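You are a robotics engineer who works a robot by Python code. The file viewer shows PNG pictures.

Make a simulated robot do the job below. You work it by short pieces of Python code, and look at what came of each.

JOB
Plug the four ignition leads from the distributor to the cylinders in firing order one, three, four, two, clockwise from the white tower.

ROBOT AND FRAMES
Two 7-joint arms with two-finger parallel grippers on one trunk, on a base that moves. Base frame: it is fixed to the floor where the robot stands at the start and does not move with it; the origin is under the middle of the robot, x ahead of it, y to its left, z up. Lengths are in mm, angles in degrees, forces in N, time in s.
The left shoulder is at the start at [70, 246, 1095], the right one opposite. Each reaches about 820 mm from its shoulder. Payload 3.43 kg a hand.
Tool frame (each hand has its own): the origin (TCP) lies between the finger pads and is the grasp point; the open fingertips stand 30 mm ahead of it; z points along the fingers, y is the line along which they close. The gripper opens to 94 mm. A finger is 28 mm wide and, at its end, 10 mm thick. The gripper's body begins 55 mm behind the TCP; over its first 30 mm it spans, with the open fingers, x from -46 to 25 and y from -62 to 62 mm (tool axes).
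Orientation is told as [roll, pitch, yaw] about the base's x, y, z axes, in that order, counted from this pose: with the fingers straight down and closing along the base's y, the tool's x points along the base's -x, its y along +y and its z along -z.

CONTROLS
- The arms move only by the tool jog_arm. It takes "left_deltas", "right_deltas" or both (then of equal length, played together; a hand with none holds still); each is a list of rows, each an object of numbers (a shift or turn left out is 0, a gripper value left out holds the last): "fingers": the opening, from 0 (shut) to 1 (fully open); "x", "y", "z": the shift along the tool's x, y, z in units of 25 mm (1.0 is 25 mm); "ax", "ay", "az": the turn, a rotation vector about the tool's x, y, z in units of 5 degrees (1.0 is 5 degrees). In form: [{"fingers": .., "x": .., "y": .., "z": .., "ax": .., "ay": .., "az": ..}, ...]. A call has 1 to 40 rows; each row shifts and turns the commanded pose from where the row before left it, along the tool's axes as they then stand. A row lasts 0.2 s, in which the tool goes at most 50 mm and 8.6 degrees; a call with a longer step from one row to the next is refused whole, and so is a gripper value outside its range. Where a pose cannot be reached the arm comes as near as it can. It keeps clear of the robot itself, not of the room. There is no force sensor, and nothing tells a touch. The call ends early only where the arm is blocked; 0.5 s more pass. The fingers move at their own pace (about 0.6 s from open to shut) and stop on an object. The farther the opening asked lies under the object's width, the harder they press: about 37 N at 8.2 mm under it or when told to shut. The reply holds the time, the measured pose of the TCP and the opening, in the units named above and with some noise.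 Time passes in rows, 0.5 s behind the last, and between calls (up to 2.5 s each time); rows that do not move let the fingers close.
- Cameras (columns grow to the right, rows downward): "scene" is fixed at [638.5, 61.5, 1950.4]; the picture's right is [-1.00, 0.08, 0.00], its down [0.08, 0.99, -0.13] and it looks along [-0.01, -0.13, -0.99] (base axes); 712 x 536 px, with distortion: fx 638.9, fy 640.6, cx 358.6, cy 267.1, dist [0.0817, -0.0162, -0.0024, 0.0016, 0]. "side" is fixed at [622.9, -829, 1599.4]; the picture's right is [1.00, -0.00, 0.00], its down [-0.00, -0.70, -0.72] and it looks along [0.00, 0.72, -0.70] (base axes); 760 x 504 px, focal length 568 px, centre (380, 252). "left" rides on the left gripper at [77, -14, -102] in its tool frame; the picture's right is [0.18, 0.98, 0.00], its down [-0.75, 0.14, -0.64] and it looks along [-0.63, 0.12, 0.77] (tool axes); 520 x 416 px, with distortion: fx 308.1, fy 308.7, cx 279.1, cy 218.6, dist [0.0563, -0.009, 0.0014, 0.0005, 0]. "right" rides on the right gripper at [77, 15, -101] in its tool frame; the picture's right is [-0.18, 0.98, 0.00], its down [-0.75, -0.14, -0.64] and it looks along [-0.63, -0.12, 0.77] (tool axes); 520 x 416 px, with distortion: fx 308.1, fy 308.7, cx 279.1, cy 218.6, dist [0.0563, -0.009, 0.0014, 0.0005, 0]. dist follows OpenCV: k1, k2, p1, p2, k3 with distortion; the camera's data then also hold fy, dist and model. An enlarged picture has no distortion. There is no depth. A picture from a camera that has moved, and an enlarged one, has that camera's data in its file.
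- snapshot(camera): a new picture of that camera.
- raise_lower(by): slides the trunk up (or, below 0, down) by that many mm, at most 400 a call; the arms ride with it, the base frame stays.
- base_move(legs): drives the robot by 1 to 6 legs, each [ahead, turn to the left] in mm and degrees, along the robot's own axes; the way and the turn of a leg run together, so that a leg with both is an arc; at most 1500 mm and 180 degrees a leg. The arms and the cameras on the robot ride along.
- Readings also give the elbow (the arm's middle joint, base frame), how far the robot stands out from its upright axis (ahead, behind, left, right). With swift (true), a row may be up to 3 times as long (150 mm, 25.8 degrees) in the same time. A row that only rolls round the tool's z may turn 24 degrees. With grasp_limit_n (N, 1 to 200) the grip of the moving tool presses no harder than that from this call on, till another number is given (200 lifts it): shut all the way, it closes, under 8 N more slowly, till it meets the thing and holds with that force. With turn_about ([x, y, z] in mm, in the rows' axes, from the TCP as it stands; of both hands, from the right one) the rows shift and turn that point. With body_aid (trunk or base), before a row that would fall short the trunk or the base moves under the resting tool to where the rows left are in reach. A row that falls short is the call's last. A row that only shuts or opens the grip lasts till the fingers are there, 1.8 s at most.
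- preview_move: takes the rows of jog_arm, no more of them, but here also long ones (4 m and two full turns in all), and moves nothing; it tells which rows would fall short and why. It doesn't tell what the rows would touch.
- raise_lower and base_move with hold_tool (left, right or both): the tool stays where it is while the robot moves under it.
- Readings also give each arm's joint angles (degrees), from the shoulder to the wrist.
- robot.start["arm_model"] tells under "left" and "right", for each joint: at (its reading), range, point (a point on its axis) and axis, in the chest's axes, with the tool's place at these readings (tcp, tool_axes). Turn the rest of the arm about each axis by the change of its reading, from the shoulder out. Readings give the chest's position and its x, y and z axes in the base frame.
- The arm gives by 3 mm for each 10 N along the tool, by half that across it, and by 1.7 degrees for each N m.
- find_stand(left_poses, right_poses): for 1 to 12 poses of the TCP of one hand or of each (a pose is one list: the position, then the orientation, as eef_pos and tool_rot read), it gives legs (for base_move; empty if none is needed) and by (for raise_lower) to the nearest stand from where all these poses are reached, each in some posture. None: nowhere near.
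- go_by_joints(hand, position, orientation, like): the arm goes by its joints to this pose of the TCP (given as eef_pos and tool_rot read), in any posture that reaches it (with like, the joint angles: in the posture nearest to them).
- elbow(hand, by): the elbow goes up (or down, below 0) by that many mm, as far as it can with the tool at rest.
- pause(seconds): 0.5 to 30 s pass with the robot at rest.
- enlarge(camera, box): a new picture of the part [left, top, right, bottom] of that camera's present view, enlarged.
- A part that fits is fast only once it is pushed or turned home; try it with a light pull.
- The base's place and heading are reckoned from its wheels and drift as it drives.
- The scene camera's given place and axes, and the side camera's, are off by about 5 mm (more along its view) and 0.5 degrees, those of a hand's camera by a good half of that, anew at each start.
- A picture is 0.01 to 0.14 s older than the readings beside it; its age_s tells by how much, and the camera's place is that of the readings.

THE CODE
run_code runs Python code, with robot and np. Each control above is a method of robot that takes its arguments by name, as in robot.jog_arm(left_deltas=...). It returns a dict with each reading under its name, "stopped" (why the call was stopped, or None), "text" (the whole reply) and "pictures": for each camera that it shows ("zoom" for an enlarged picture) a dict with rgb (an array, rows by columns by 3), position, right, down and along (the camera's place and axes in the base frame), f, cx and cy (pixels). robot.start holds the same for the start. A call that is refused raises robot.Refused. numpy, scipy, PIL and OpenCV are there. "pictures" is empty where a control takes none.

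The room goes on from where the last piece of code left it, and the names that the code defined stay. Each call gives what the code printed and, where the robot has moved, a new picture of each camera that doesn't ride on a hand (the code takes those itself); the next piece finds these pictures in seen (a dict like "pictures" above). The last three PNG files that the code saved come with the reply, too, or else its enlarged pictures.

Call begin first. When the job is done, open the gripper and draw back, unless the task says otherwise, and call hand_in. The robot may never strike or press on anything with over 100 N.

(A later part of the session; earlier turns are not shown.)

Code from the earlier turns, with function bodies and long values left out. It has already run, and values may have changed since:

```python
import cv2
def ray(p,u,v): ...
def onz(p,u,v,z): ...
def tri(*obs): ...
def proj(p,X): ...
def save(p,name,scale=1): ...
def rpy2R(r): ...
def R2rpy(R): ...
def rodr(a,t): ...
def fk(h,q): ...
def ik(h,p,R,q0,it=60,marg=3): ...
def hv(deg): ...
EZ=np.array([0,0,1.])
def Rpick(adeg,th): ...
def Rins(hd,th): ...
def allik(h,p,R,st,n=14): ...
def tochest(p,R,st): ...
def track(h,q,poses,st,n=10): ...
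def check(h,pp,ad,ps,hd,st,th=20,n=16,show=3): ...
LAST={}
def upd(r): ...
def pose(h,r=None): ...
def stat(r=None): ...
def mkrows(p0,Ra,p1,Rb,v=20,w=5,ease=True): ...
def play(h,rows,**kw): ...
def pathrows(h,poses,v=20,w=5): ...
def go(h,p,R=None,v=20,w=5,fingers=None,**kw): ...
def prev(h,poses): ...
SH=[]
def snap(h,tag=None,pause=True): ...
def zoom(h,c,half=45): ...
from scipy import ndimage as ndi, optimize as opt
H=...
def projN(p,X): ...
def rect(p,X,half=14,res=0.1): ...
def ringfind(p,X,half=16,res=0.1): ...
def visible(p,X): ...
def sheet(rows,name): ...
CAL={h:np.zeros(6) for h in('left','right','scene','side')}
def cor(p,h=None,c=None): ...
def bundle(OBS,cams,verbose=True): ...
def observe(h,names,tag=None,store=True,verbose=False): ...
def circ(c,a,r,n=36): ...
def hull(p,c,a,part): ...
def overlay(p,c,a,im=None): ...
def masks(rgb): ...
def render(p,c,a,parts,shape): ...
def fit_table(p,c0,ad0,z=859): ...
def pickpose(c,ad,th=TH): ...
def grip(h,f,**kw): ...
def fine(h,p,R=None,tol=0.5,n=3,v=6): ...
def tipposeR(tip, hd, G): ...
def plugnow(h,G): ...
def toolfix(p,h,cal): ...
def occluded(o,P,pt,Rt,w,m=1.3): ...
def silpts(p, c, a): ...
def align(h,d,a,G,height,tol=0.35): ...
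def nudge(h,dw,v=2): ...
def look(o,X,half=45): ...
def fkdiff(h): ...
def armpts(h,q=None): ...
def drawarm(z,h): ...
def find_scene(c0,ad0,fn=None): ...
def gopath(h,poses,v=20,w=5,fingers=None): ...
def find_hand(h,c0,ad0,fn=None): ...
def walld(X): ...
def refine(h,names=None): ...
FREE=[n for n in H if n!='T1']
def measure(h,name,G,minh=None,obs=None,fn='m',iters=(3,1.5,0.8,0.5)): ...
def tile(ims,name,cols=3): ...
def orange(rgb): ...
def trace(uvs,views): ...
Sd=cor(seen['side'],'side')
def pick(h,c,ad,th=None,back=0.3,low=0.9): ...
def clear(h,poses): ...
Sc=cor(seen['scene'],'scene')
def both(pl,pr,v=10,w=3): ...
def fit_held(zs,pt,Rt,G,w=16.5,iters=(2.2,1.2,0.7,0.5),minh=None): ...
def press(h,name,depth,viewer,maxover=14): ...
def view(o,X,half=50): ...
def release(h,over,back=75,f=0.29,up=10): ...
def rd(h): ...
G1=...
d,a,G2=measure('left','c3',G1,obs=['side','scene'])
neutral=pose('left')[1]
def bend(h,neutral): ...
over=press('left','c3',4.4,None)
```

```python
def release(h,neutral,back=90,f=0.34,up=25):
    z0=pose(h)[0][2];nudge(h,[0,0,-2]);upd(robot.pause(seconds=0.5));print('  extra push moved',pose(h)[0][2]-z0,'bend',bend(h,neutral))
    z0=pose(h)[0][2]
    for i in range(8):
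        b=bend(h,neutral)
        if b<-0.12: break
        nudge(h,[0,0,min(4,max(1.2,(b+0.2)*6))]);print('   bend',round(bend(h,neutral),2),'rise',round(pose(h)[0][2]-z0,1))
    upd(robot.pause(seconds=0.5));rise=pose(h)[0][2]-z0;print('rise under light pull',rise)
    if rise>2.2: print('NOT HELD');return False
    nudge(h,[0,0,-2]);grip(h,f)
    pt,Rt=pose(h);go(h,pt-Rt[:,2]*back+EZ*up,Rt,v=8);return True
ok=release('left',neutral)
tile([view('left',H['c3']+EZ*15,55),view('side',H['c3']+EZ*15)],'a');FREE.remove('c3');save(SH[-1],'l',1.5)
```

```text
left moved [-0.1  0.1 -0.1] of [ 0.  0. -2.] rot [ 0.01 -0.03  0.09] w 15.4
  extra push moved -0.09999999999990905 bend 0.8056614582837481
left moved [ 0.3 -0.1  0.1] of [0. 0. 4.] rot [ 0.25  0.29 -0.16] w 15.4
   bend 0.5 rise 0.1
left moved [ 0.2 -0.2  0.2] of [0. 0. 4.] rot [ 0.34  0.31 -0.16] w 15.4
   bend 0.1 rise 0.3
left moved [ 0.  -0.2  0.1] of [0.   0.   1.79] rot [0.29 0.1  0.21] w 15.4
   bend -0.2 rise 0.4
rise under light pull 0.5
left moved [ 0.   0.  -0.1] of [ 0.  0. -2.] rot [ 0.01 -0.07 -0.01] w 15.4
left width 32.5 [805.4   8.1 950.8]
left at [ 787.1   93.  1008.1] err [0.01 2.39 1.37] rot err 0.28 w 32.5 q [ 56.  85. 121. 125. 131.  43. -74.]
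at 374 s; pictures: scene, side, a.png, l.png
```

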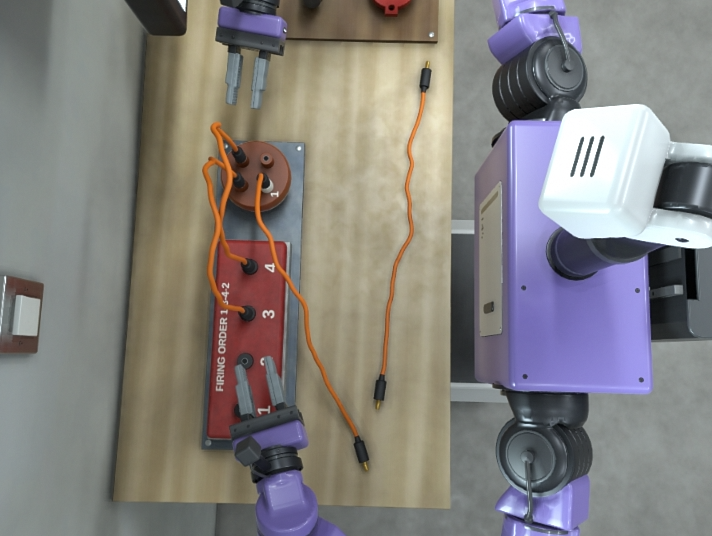

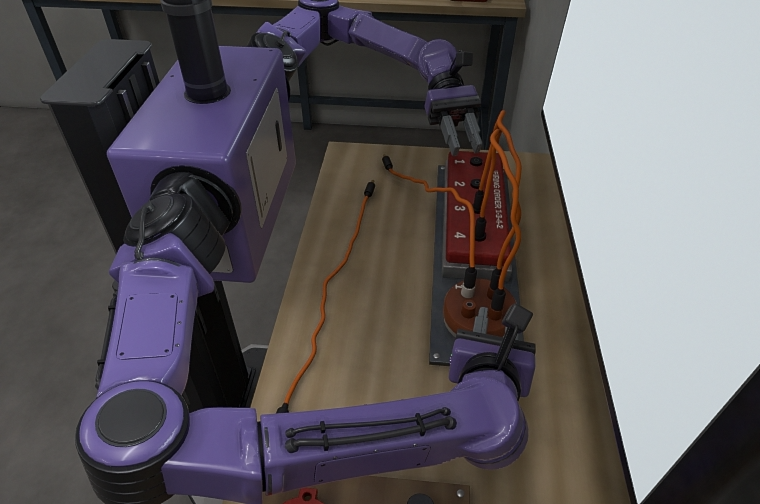

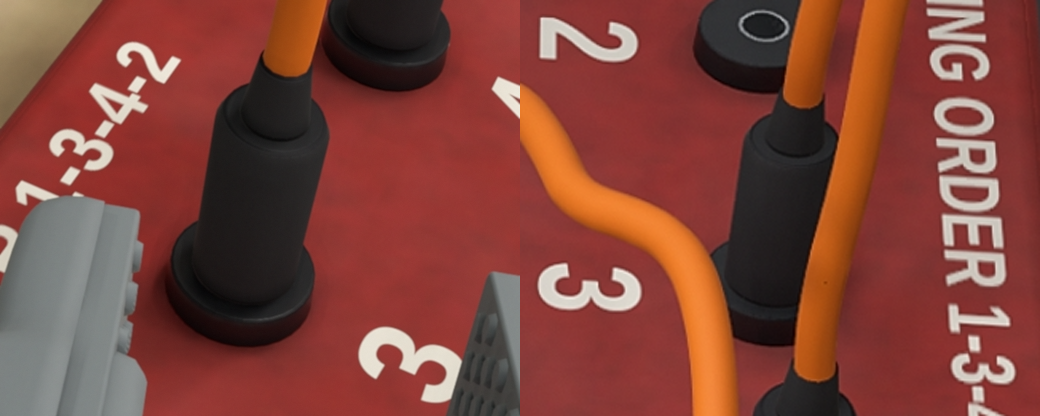

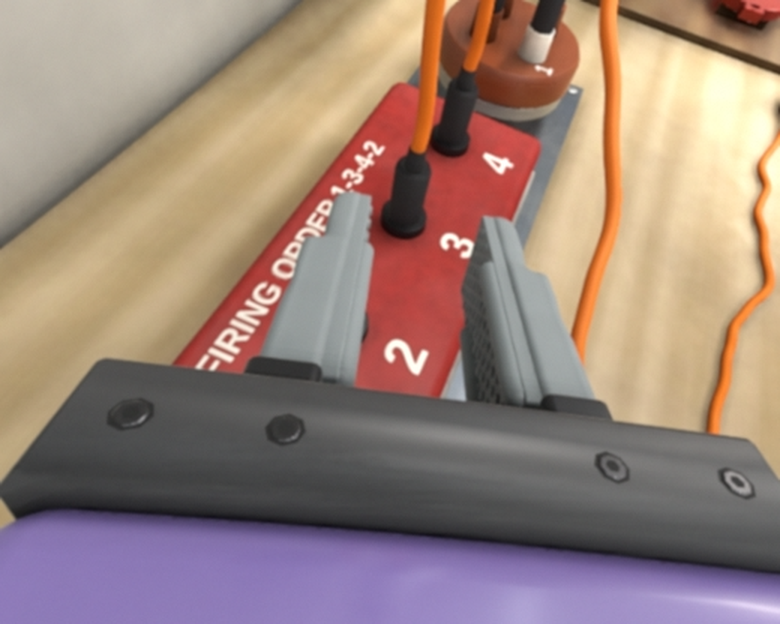

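```python
go('left',pose('left')[0]+np.array([-10,30,45]),None)
r=upd(robot.base_move(legs=[[-205,0]]));upd(robot.pause(seconds=2));stat()
go('right',np.array([700,-330,1000.]),Rins(55,20),fingers=0.9)
vs,out=observe('right',FREE,store=False,verbose=True);save(SH[-1],'r',1.5)
cA,adA=find_scene(onz(Sc,426,78,859),-103,'a')
```

```text
left at [ 776.5  123.8 1052.1] err [-0.7  0.5 -0.6] rot err None w 32.5 q [ 60.  92. 124. 126. 136.  50. -76.]
left [573.5, 143.3, 1052.4] [-0.1, 70.1, 102.5] 32.5 [59.7, 91.6, 123.9, 125.9, 136.3, 49.9, -75.8] [264.0, 511.3, 1101.8]
right [577.5, -336.6, 998.2] [0.5, 69.8, -104.5] 27.4 [112.1, 81.1, 60.8, 100.6, 3.2, -72.2, 112.0] [202.6, -552.3, 1107.0]
base [116.6, -14.1, -5.6] chest [115.7, -13.6, 1095.8] stopped None t 379.3
right at [ 702.3 -327.8 1000.6] err [2.3 2.2 0.6] rot err 0.21 w 84.2 q [110.  66.  60.  89.   3. -46. 108.]
  T2 [ 762.04 -260.65  938.88] d [-2.2  0.1] r 4.1 sc 12.6
plug [ 483.13 -408.87  859.  ] -103.8 e 0.06
at 382 s; pictures: scene, side, r.png, a.png
```

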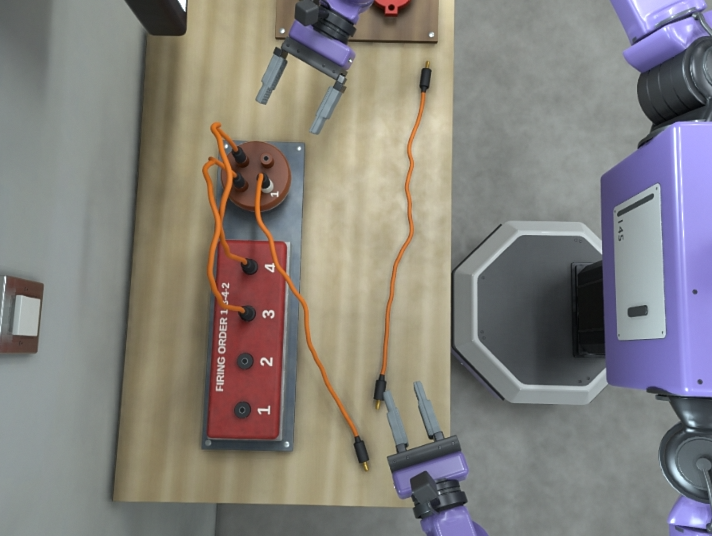

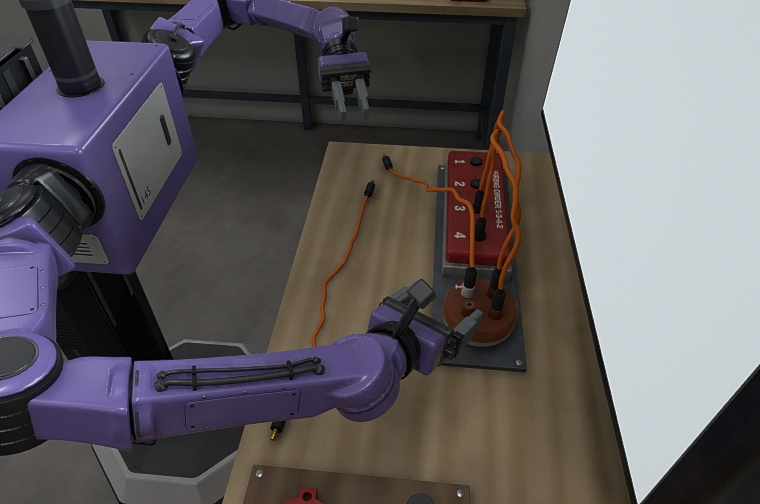

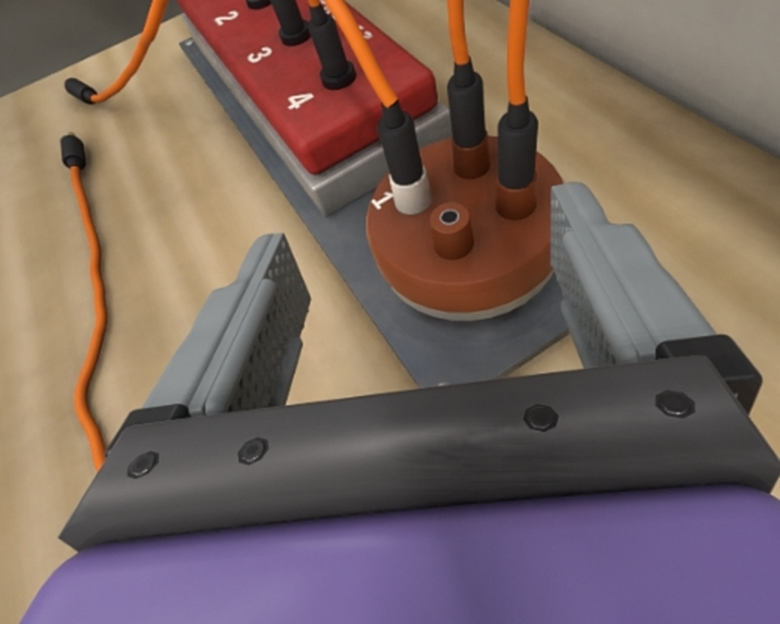

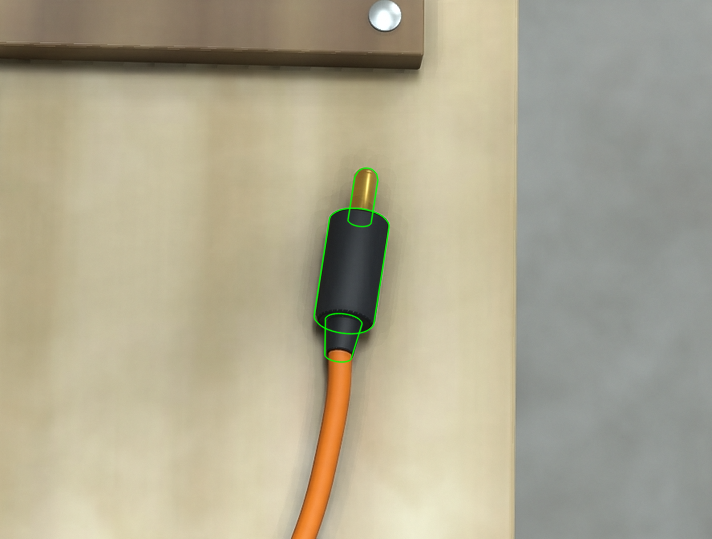

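```python
def shiftworld(dv):
    global Sc,Sd
    dv=np.array(dv,float)
    for n in H: H[n]=H[n]+dv
    for h in('scene','side'):
        p=seen[h];M=np.c_[p['right'],p['down'],p['along']];CAL[h]=CAL[h].copy();CAL[h][:3]+=M.T@dv
    Sc=cor(seen['scene'],'scene');Sd=cor(seen['side'],'side')
shiftworld([-1.8,0,0]);cA=cA+np.array([-1.8,0,0])
ppA,RpA=pickpose(cA,adA)
Gn={'c':np.array([-1.5,0,26.]),'a':np.array([-np.cos(np.radians(20)),0,np.sin(np.radians(20))])}
path=[(np.array([560,-390,1000.]),Rpick(-104,0)),(ppA+EZ*30,RpA)]
path2=[(ppA,RpA),(ppA+np.array([20,10,70]),RpA),tipposeR([640,-330,965],60,Gn),tipposeR(H['T2']+EZ*20,60,Gn),tipposeR(H['T2']-EZ*25,60,Gn)]
r=prev('right',path+path2)
```

```text
every row is in reach
at 382 s; pictures: scene, side
```

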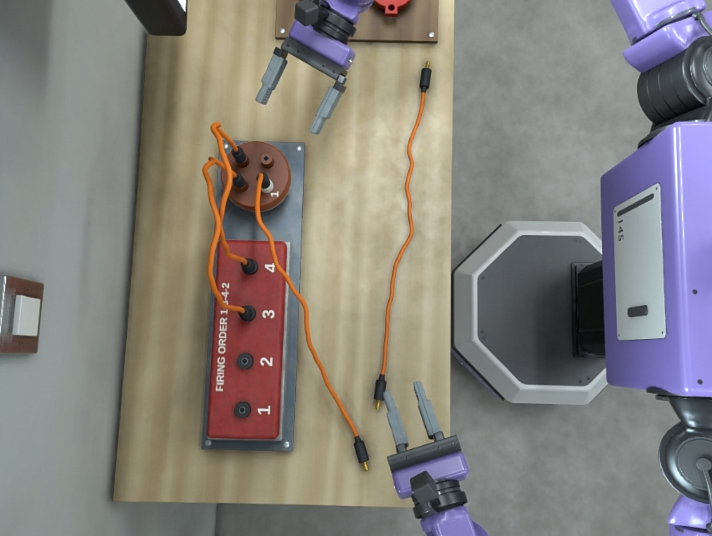

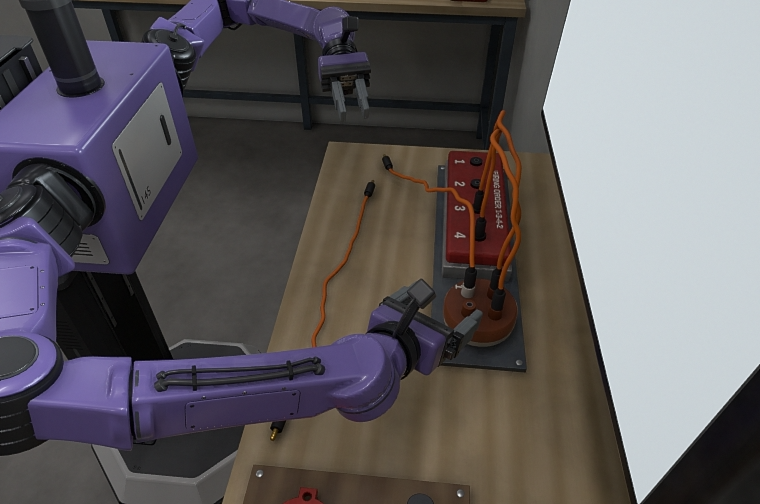

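```python
gopath('right',path,v=14,w=4,fingers=0.42)
cA2,adA2=find_hand('right',cA,adA,'a');save(SH[-1],'r',1.5)
```

```text
right at [ 482.7 -399.9  914.6] err [-1.07 -1.    0.41] rot 0.2 w 39.8 q [154.  51.  16. 125. -53. -90. 173.] elb [ 249. -490. 1251.]
plug(hand) [ 480.37 -409.15  859.  ] -104.6 e 0.11
at 389 s; pictures: scene, side, a.png, r.png
```

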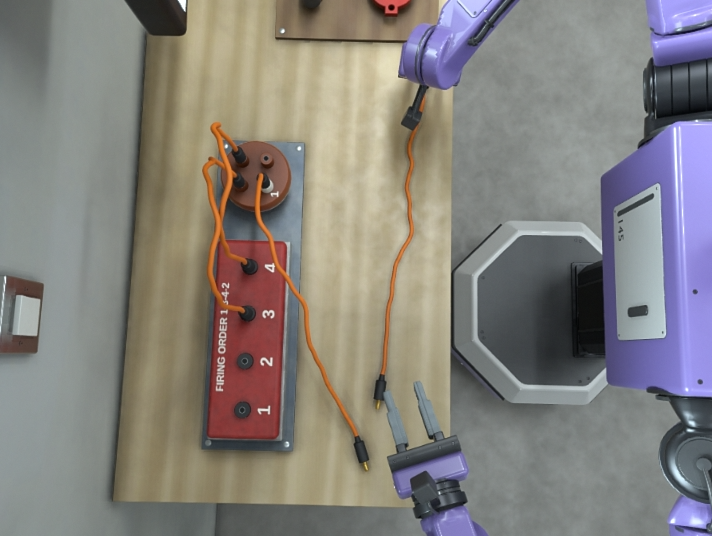

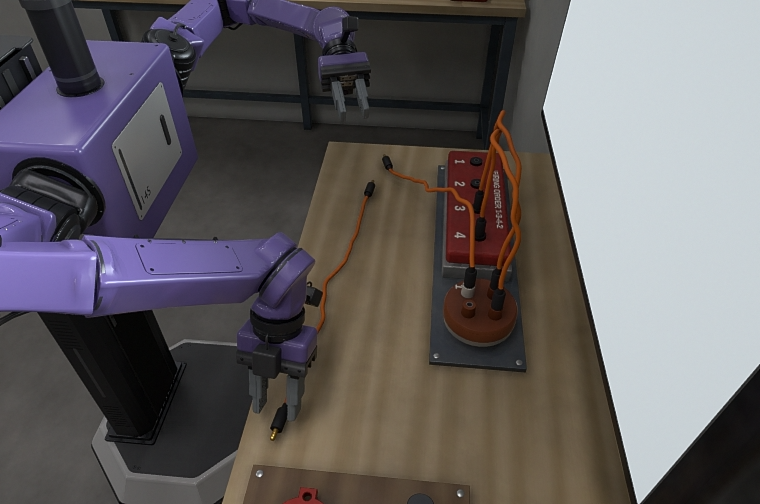

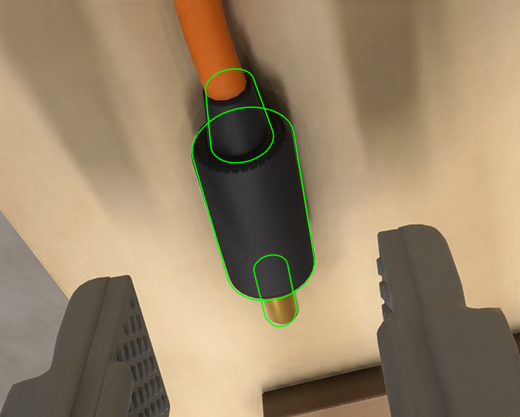

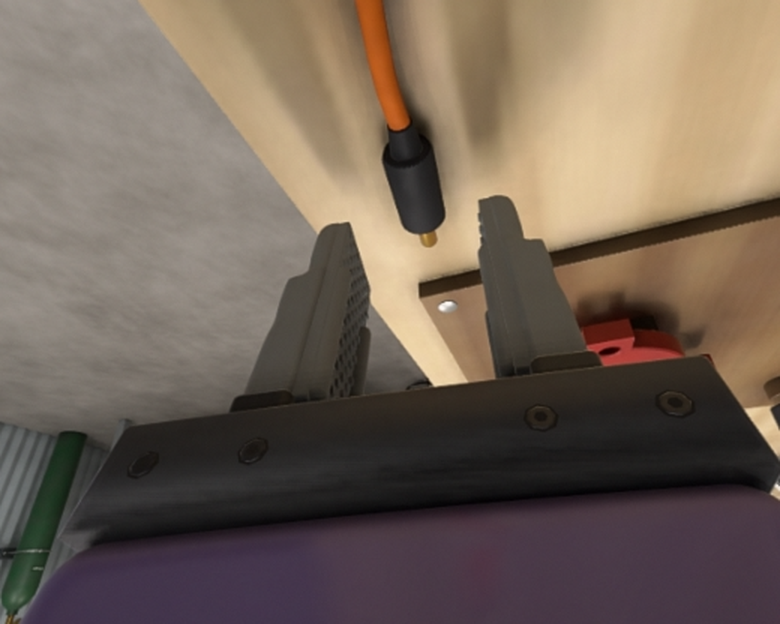

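```python
GA,ppA,RpA=pick('right',cA2,-103,back=0.5,low=1.0)
path2=[(ppA+np.array([15,8,60]),RpA),tipposeR([620,-340,965],70,GA),tipposeR([715,-300,968],62,GA)]
r=prev('right',path2)
if 'every row' in r['text'] and LAST['right_grip_width']>13: gopath('right',path2,v=10,w=3.5)
save(snap('right'),'r',1.5)
```

```text
right at [ 482.1 -399.2  902.8] err [-0.69 -0.53 -0.39] rot err 0.11 w 39.8 q [152.  51.  16. 125. -55. -88. 172.]
right at [ 483.9 -397.6  886.6] err [1.11 1.07 0.41] rot err 0.11 w 39.8 q [149.  50.  17. 124. -58. -86. 173.]
right moved [-2.2 -1.1 -3.5] of [-1.11 -1.07 -3.41] rot [ 0.14  0.16 -0.07] w 39.8
err [-1.09 -0.03 -0.09]
right width 16.1 [ 481.7 -398.8  882.9]
{'c': array([-1.63,  0.  , 26.  ]), 'a': array([-0.94,  0.  ,  0.34])}
every row is in reach
right at [ 703.5 -320.9 1011.6] err [-0.28  0.2   1.21] rot 0.55 w 16.1 q [119.  58.  46.  84.  20. -56. 100.] elb [ 297. -512. 1161.]
at 404 s; pictures: scene, side, r.png
```

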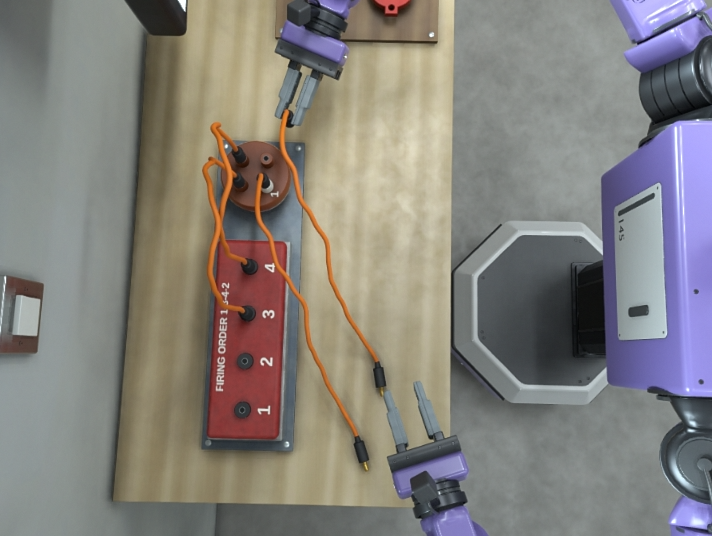

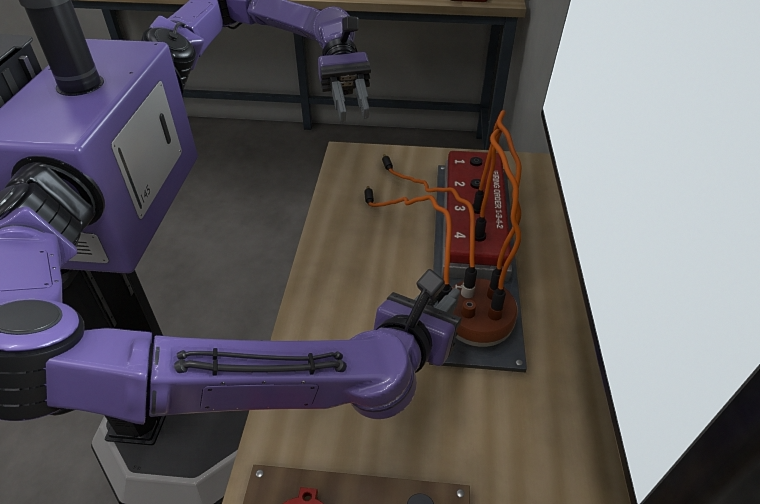

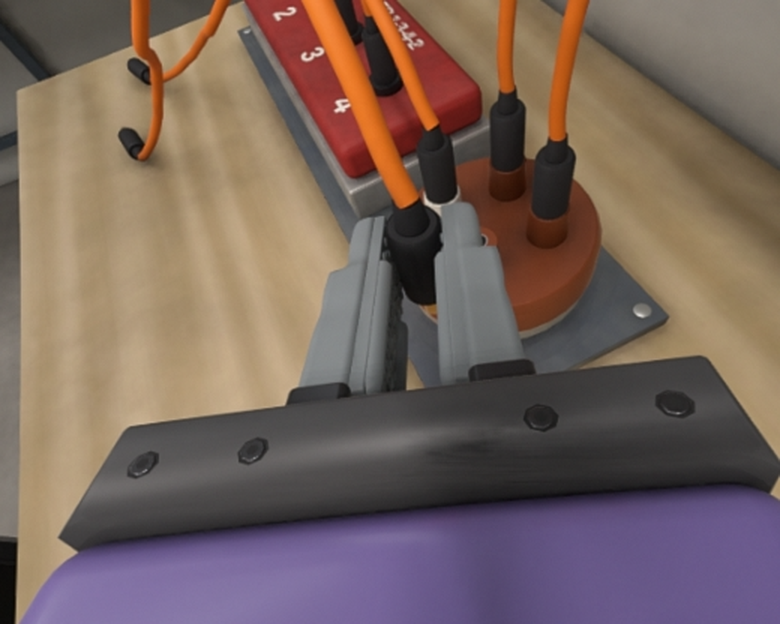

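```python
gopath('right',[tipposeR(H['T2']+EZ*22,62,GA)],v=7)
pt,Rt=tipposeR(H['T2']+EZ*9,62,GA);nudge('right',pt-pose('right')[0],v=3)
d,a,G1=measure('right','T2',GA,obs=['scene']);save(snap('left'),'l',1.5)
```

```text
right at [ 750.7 -282.5 1003.8] err [-0.52 -0.65  0.54] rot 0.13 w 16.1 q [112.  47.  50.  73.  25. -55.  99.] elb [ 349. -479. 1159.]
right moved [  2.9   1.1 -14.1] of [  0.52   0.65 -13.54] rot [-0.  -0.  -0.1] w 16.1
 refine right ['T2'] [ 0.79 -0.34 -0.02  0.03  0.07 -0.  ] res 0.06106701978736415
 fit x [-1.08  0.15 -1.92] [-0.14  0.66] n [18, 18] med 0.09343706143728159
 tip-hole [ 2.02  0.33 10.33] tilt [-0.46 -0.48] G {'c': array([ 0.12, -1.08, 25.2 ]), 'a': array([-0.94, -0.  ,  0.33])}
at 409 s; pictures: scene, side, m.png, l.png
```

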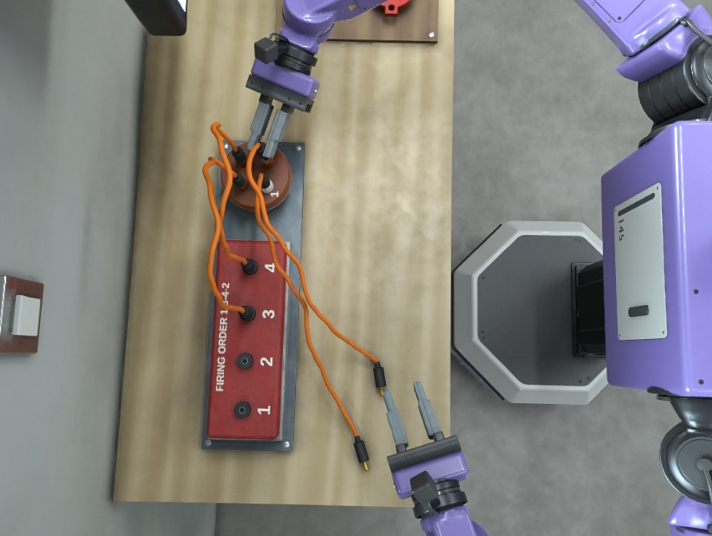

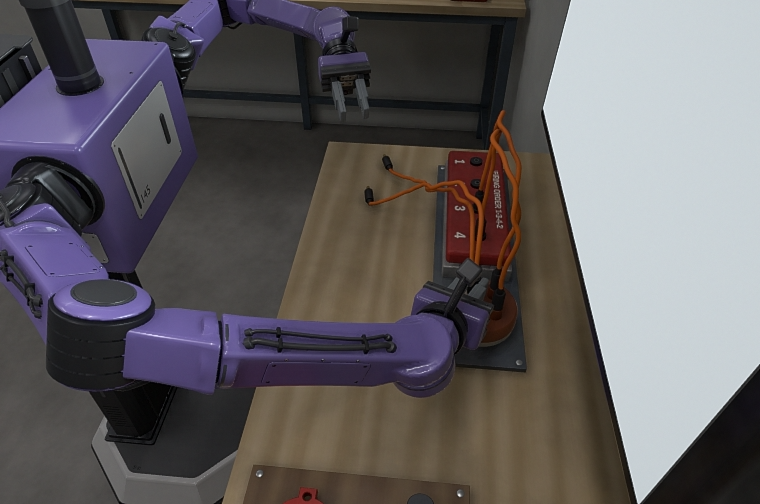

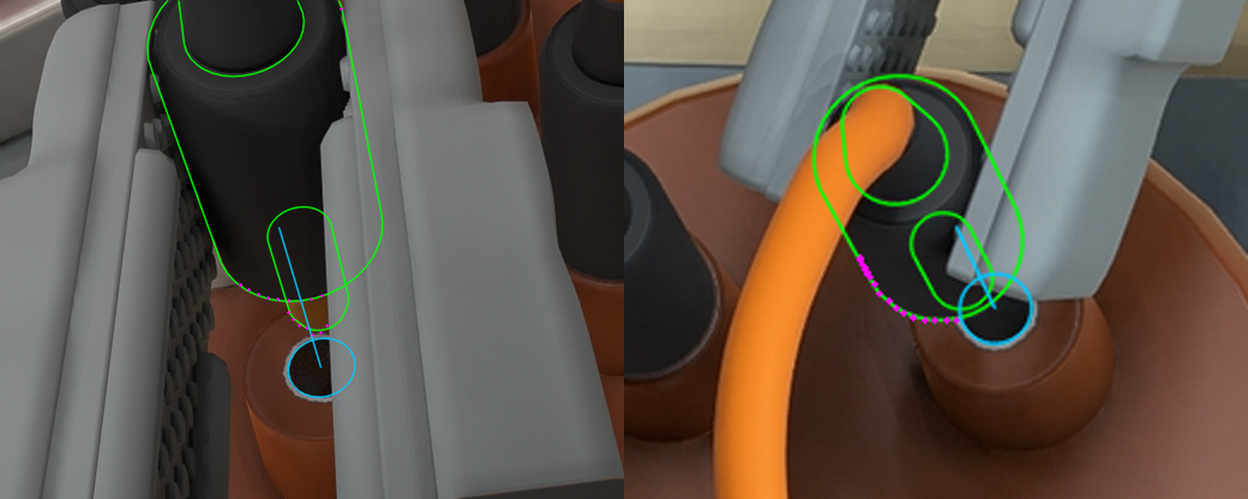

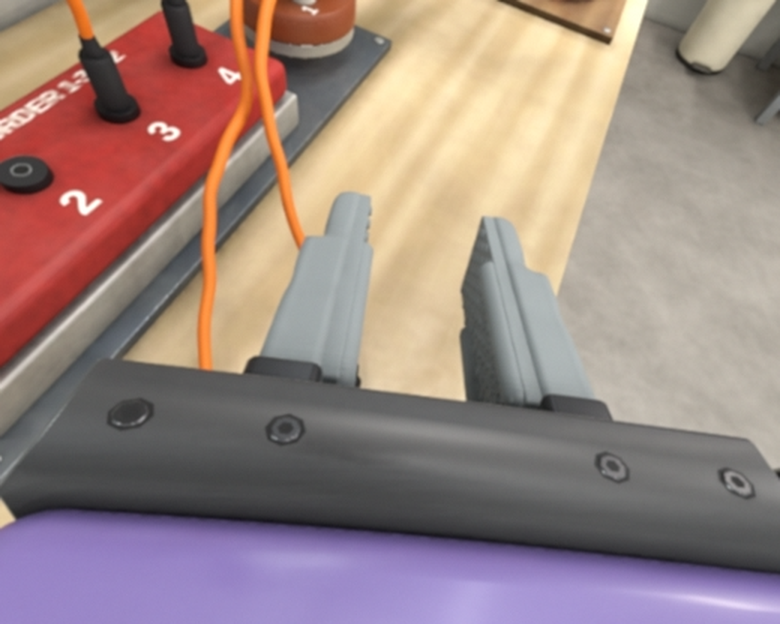

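```python
nudge('right',[-1.0,-0.1,-6])
d,a,G2=measure('right','T2',G1,obs=['scene'])
```

```text
right moved [-3.1  1.6 -4.7] of [-1.  -0.1 -6. ] rot [-0.  -0.  -0.1] w 16.1
 refine right [] [0. 0. 0. 0. 0. 0.] res None
 fit x [ 1.76 -0.74  1.71] [0.14 0.8 ] n [16, 19] med 0.13593269413766873
 tip-hole [-0.51  1.54  3.75] tilt [-0.77 -1.24] G {'c': array([-1.25,  0.67, 26.46]), 'a': array([-0.95,  0.  ,  0.32])}
at 411 s; pictures: scene, side, m.png
```

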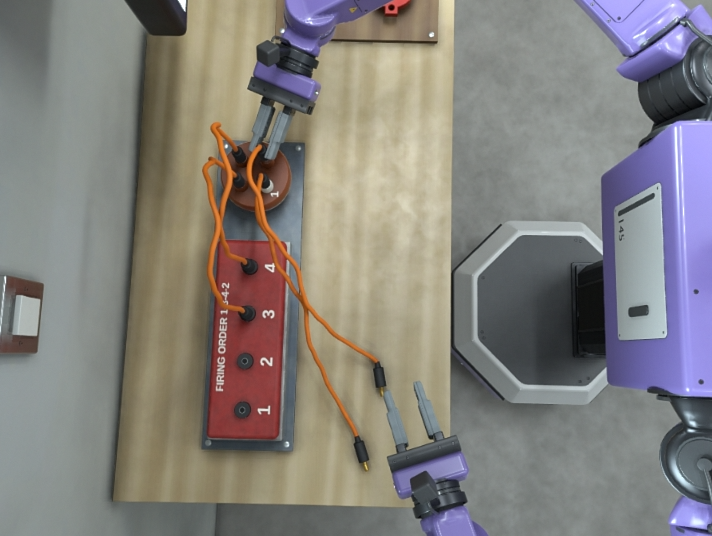

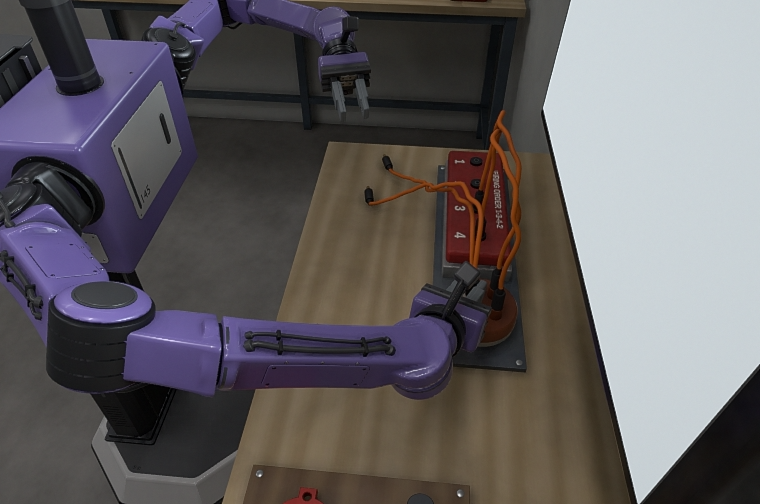

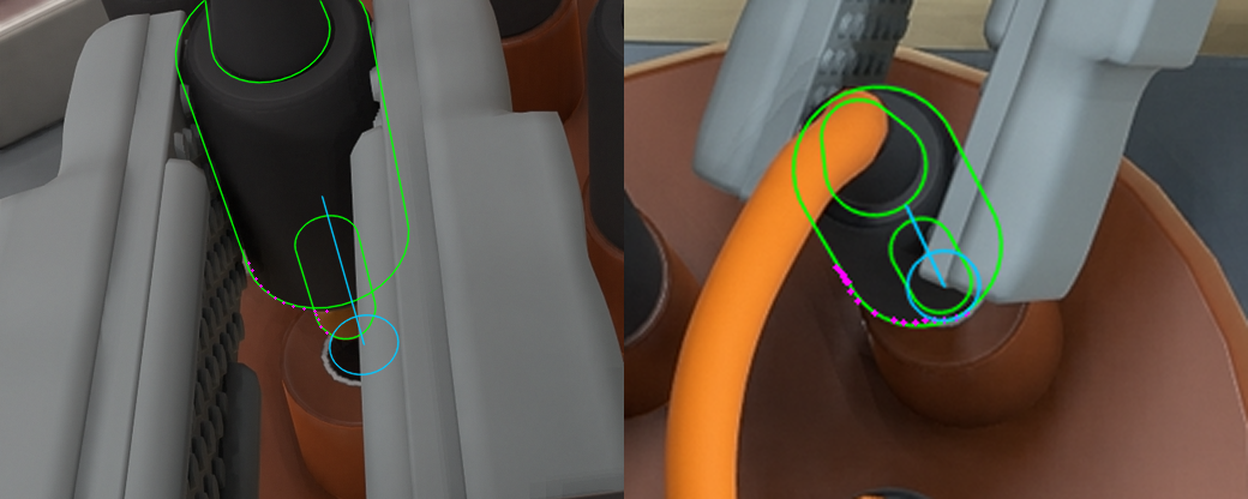

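```python
nudge('right',[0.3,-1.2,-1.0])
d,a,G2=measure('right','T2',GA,obs=['scene'])
```

```text
right moved [ 0.  -2.6 -2.1] of [ 0.3 -1.2 -1. ] rot [0. 0. 0.] w 16.1
 refine right [] [0. 0. 0. 0. 0. 0.] res None
 fit x [ 0.31 -1.97  0.98] [-0.03  1.07] n [15, 17] med 0.04674262806037255
 tip-hole [-0.08  0.46  0.26] tilt [-0.62 -0.88] G {'c': array([-1.88,  0.31, 28.19]), 'a': array([-0.95, -0.  ,  0.32])}
at 412 s; pictures: scene, side, m.png
```

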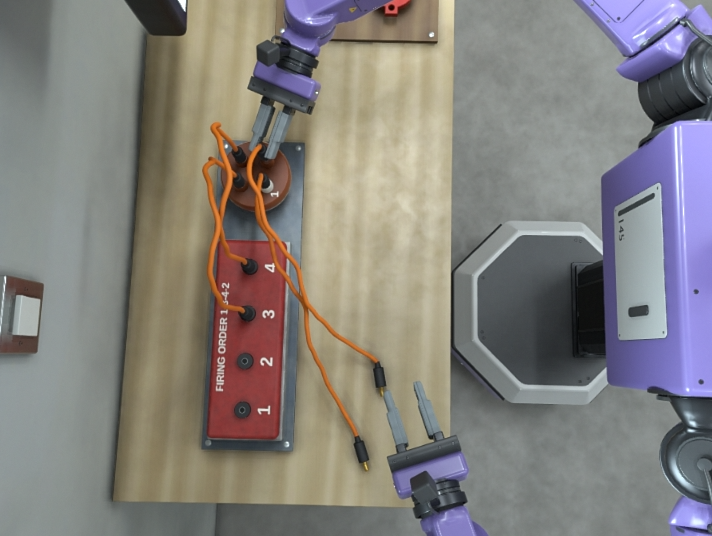

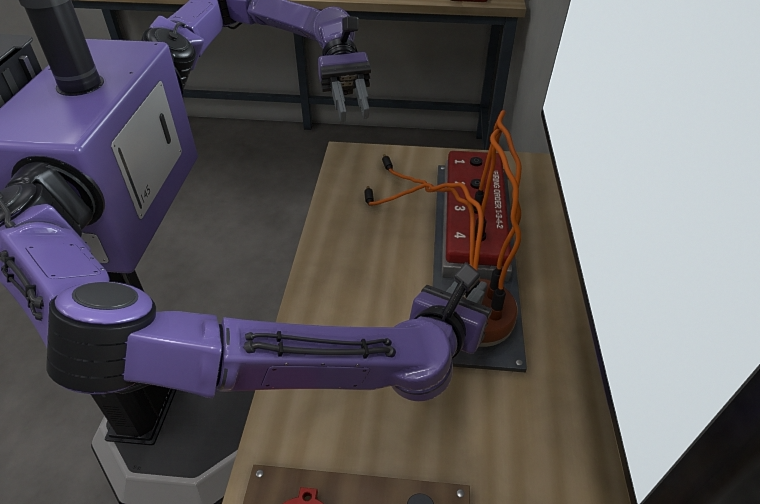

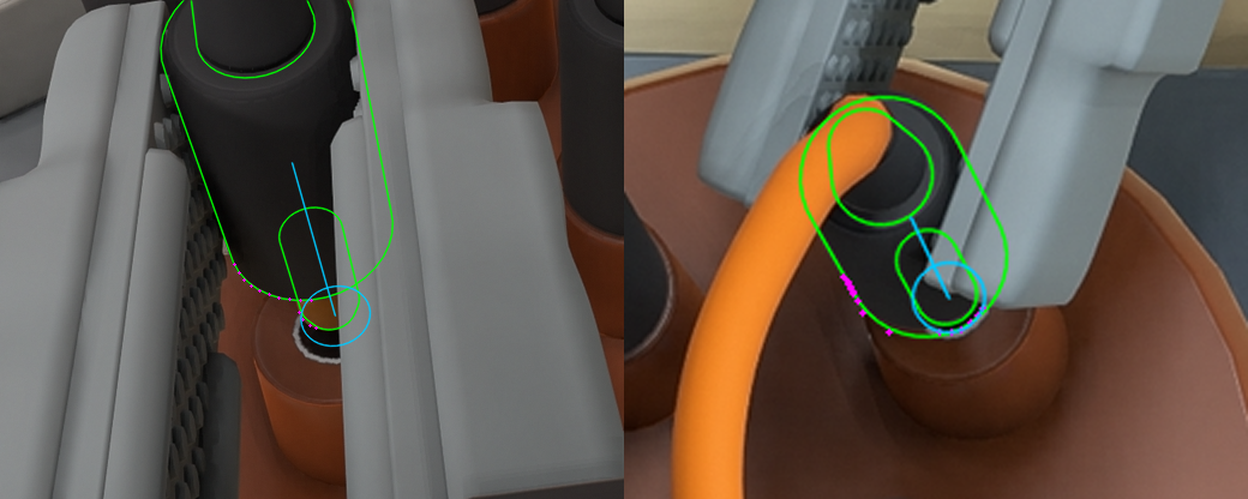

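```python
def ringpart(z,X,pt,Rt,w,plug=None):
    g=ndi.gaussian_filter(z['rgb'][...,2].astype(float),0.8);t=np.linspace(0,2*np.pi,72,endpoint=False);U=np.c_[np.cos(t),np.sin(t),0*t];best=(-1e9,)
    for dx in np.arange(-3,3.01,.1):
        for dy in np.arange(-3,3.01,.1):
            c=X+[dx,dy,0];V=[ndi.map_coordinates(g,projN(z,c+U*r)[:,::-1].T,order=1) for r in(3.7,4.45,5.2)]
            s=np.clip(np.minimum(V[1]-V[0],V[1]-V[2]),0,60).sum()
            if s>best[0]: best=(s,c)
    return best
def refine(h,names=None,target=None):
    vs,out=observe(h,[n for n in (names or FREE) if n!=target],store=False);p=SH[-1]
    out=[o for o in out if np.linalg.norm(o['Y']-H[o['n']])<4.5]
    if target:
        z=zoom(h,proj(cor(p),H[target]),44);s,c=ringpart(cor(z),H[target],None,None,None);print('  partial ring',c-H[target],'score',round(s))
        if s>300: out.append(dict(n=target,p=z,uv=proj(cor(z),c),Y=c))
    def res(x):
        r=[]
        for o in out:
            q=cor(o['p'],h,CAL[h]+x);X=H[o['n']];d=np.linalg.norm(X-q['position'])
            r+=list((proj(q,X)-o['uv'])/q['f']*d/(0.12+d*0.0004))
        return np.r_[r,x/np.array([1.5,1.5,1.5,.25,.25,.25])]
    s=opt.least_squares(res,np.zeros(6),loss='soft_l1')
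    print(' refine',h,[o['n'] for o in out],s.x,'res',np.abs(s.fun[:-6]).max() if out else None)
    return p,CAL[h]+s.x
def measure(h,name,G,minh=None,obs=None,fn='m',iters=(3,1.5,0.8,0.5)):
    ph,ch=refine(h,target=name);pt,Rt=toolfix(ph,h,ch);cc=pt+Rt@G['c'];aa=Rt@G['a'];X=cc+aa*18
    zs=[cor(zoom(h,proj(cor(ph,h,ch),X),62),h,ch)]
    for o in obs:
        po,co=refine(o,target=name) if o in('left','right') else (dict(seen[o],h=o),CAL[o])
        zs.append(cor(zoom(o,proj(cor(po,o,co),X),max(44 if o in('left','right') else 60,min(70,11000/np.linalg.norm(po['position']-X)))),o,co))
    c,a,ims=fit_held(zs,pt,Rt,G,LAST[h+'_grip_width'],minh=minh,iters=iters)
    out=[]
    for z,im in zip(zs,ims):
        cv2.polylines(im,[(projN(z,circ(H[name],EZ,4.1))*16).astype(np.int32)],True,(0,200,255),1,cv2.LINE_AA,4)
        cv2.line(im,tuple(proj(z,H[name]).round().astype(int).tolist()),tuple(proj(z,H[name]+EZ*30).round().astype(int).tolist()),(0,200,255),1,cv2.LINE_AA)
        if z['h'] in('scene','side'):
            u,v=proj(z,X).astype(int);u=min(max(u,130),im.shape[1]-130);v=min(max(v,104),im.shape[0]-104);im=cv2.resize(im[v-104:v+104,u-130:u+130],(520,416),interpolation=cv2.INTER_CUBIC)
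        out.append(im)
    hh=min(i.shape[0] for i in out);save(np.hstack([i[:hh] for i in out]),fn,1.2)
    G2=dict(c=Rt.T@(c-pt),a=Rt.T@a);d=c+32*a-H[name]
    print(' tip-hole',d,'tilt',np.degrees(a[:2]),'G',G2)
    return d,a,G2
d,a,G2=measure('right','T2',GA,obs=['scene'])
```

```text
partial ring [-1.2 -1.3  0. ] score 1561
 refine right ['T2'] [ 0.24 -1.22 -0.03  0.09  0.02 -0.  ] res 0.08123673934742877
 fit x [ 0.25 -0.57 -1.21] [-0.01  0.83] n [16, 16] med 0.08315063524851465
 tip-hole [0.33 0.32 3.17] tilt [-0.43 -0.62] G {'c': array([-0.3 ,  0.25, 26.13]), 'a': array([-0.95, -0.  ,  0.33])}
at 413 s; pictures: scene, side, m.png
```

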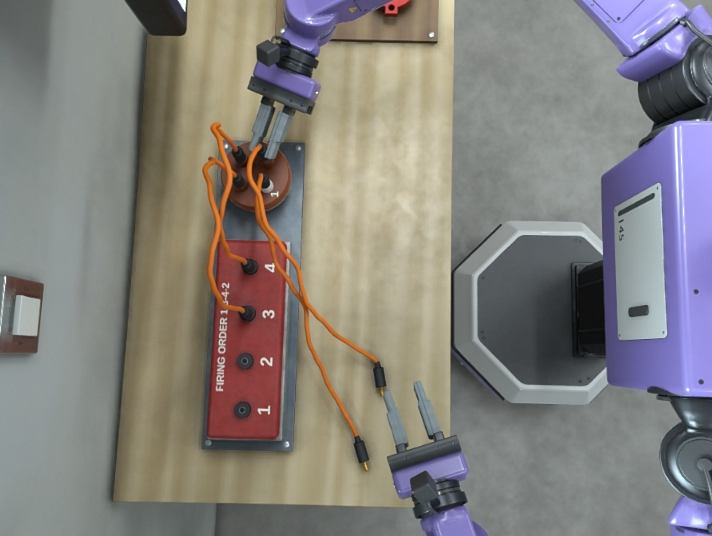

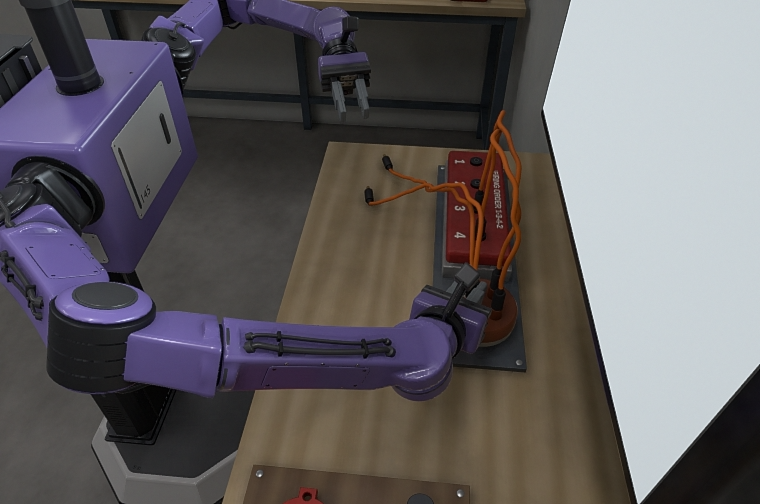

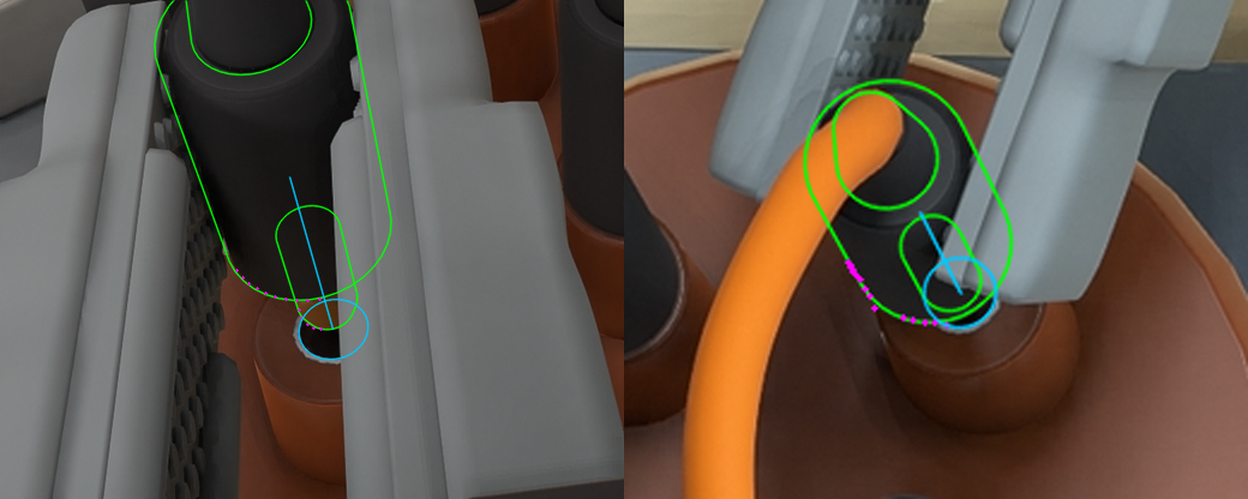

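```python
neutral=pose('right')[1]
nudge('right',[-0.1,0,-8]);rd('right');print('bend',bend('right',neutral))
d,a,G3=measure('right','T2',G2,obs=['scene'],minh=H['T2'][2]+1)
```

```text
right moved [-0.1 -0.3 -7. ] of [-0.1  0.  -8. ] rot [ 0.09 -0.05 -0.  ] w 16.1
     [ 750.3 -282.7  975.5] [-0.5, 70.2, -118.3] chest z 1097.7
bend 0.10050113030995204
  partial ring [-2.1  0.1  0. ] score 1168
 refine right ['T2'] [ 1.49 -0.82 -0.06  0.06  0.1   0.  ] res 0.08995473236564289
 fit x [-0.7   0.71  3.21] [-0.05 -0.28] n [4, 16] med 0.06694452038106485
 tip-hole [ 0.32 -1.16 -7.36] tilt [-0.32 -0.29] G {'c': array([-3.57, -0.45, 26.51]), 'a': array([-0.94, -0.  ,  0.33])}
at 415 s; pictures: scene, side, m.png
```

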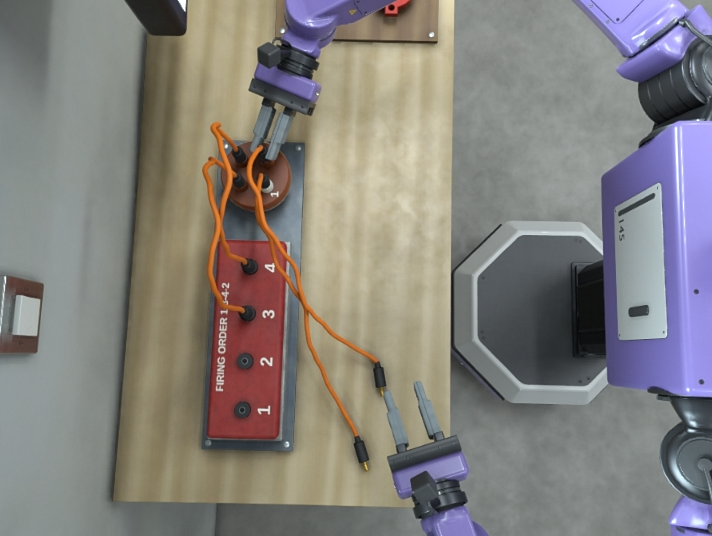

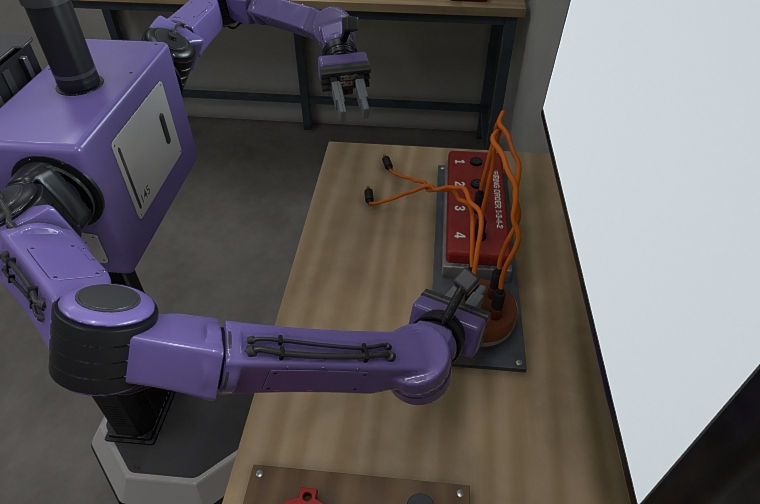

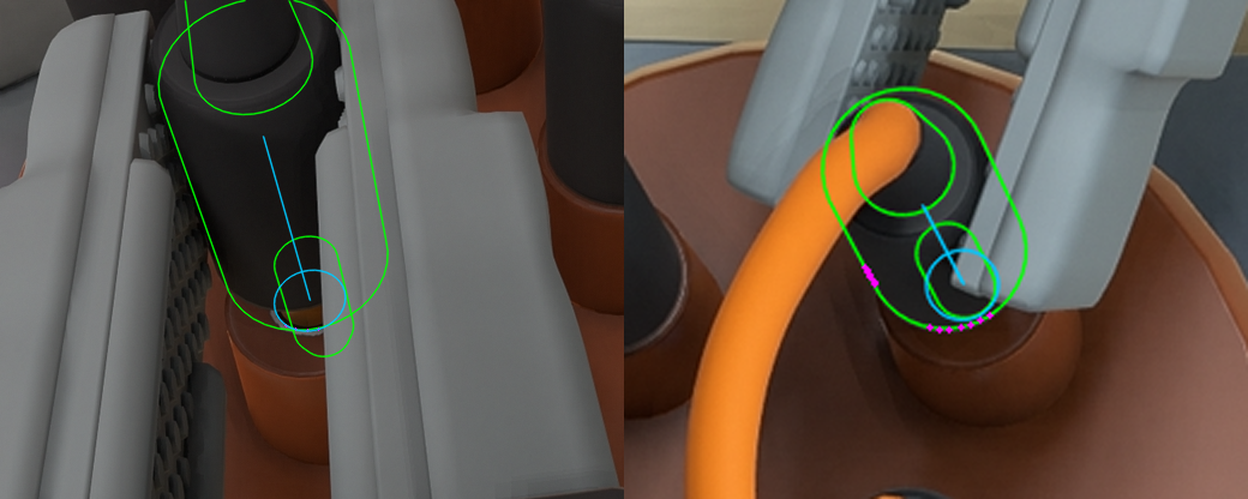

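```python
over=press('right','T2',4.0,None);print('over',over,pose('right')[0],'bend',bend('right',neutral))
tile([view('right',H['T2']+EZ*15,62),view('scene',H['T2']+EZ*15)],'a')
```

```text
right moved [ 0.7  1.4 -6.1] of [ 0.  0. -7.] rot [ 0.09 -0.05  0.  ] w 16.1
right moved [-0.8 -1.4  0. ] of [ 0.  0. -3.] rot [ 0.1  -0.24 -0.07] w 16.1
   cmd 10.0 got 6.3 need 12.0 [0.1, 70.5, -117.9]
right moved [-0.5 -0.1 -1.5] of [ 0.  0. -3.] rot [ 0.16 -0.12  0.21] w 16.1
   cmd 13.0 got 7.8 need 12.0 [0.1, 70.7, -117.7]
right moved [ 0.7  0.7 -0.7] of [ 0.  0. -3.] rot [ 0.07 -0.3  -0.26] w 16.1
   cmd 16.0 got 8.5 need 12.0 [0.7, 70.9, -117.5]
right moved [-0.7 -0.3 -5.1] of [ 0.  0. -3.] rot [0.   0.22 0.17] w 16.1
   cmd 19.0 got 13.6 need 12.0 [0.2, 70.8, -117.8]
right moved [-0.1 -0.1  0. ] of [ 0.  0. -2.] rot [ 0.06 -0.1  -0.09] w 16.1
   last: cmd 21.0 got 13.6
over 7.399999999999977 [ 749.6 -282.4  962. ] bend 0.800199187621645
at 422 s; pictures: scene, side, a.png
```

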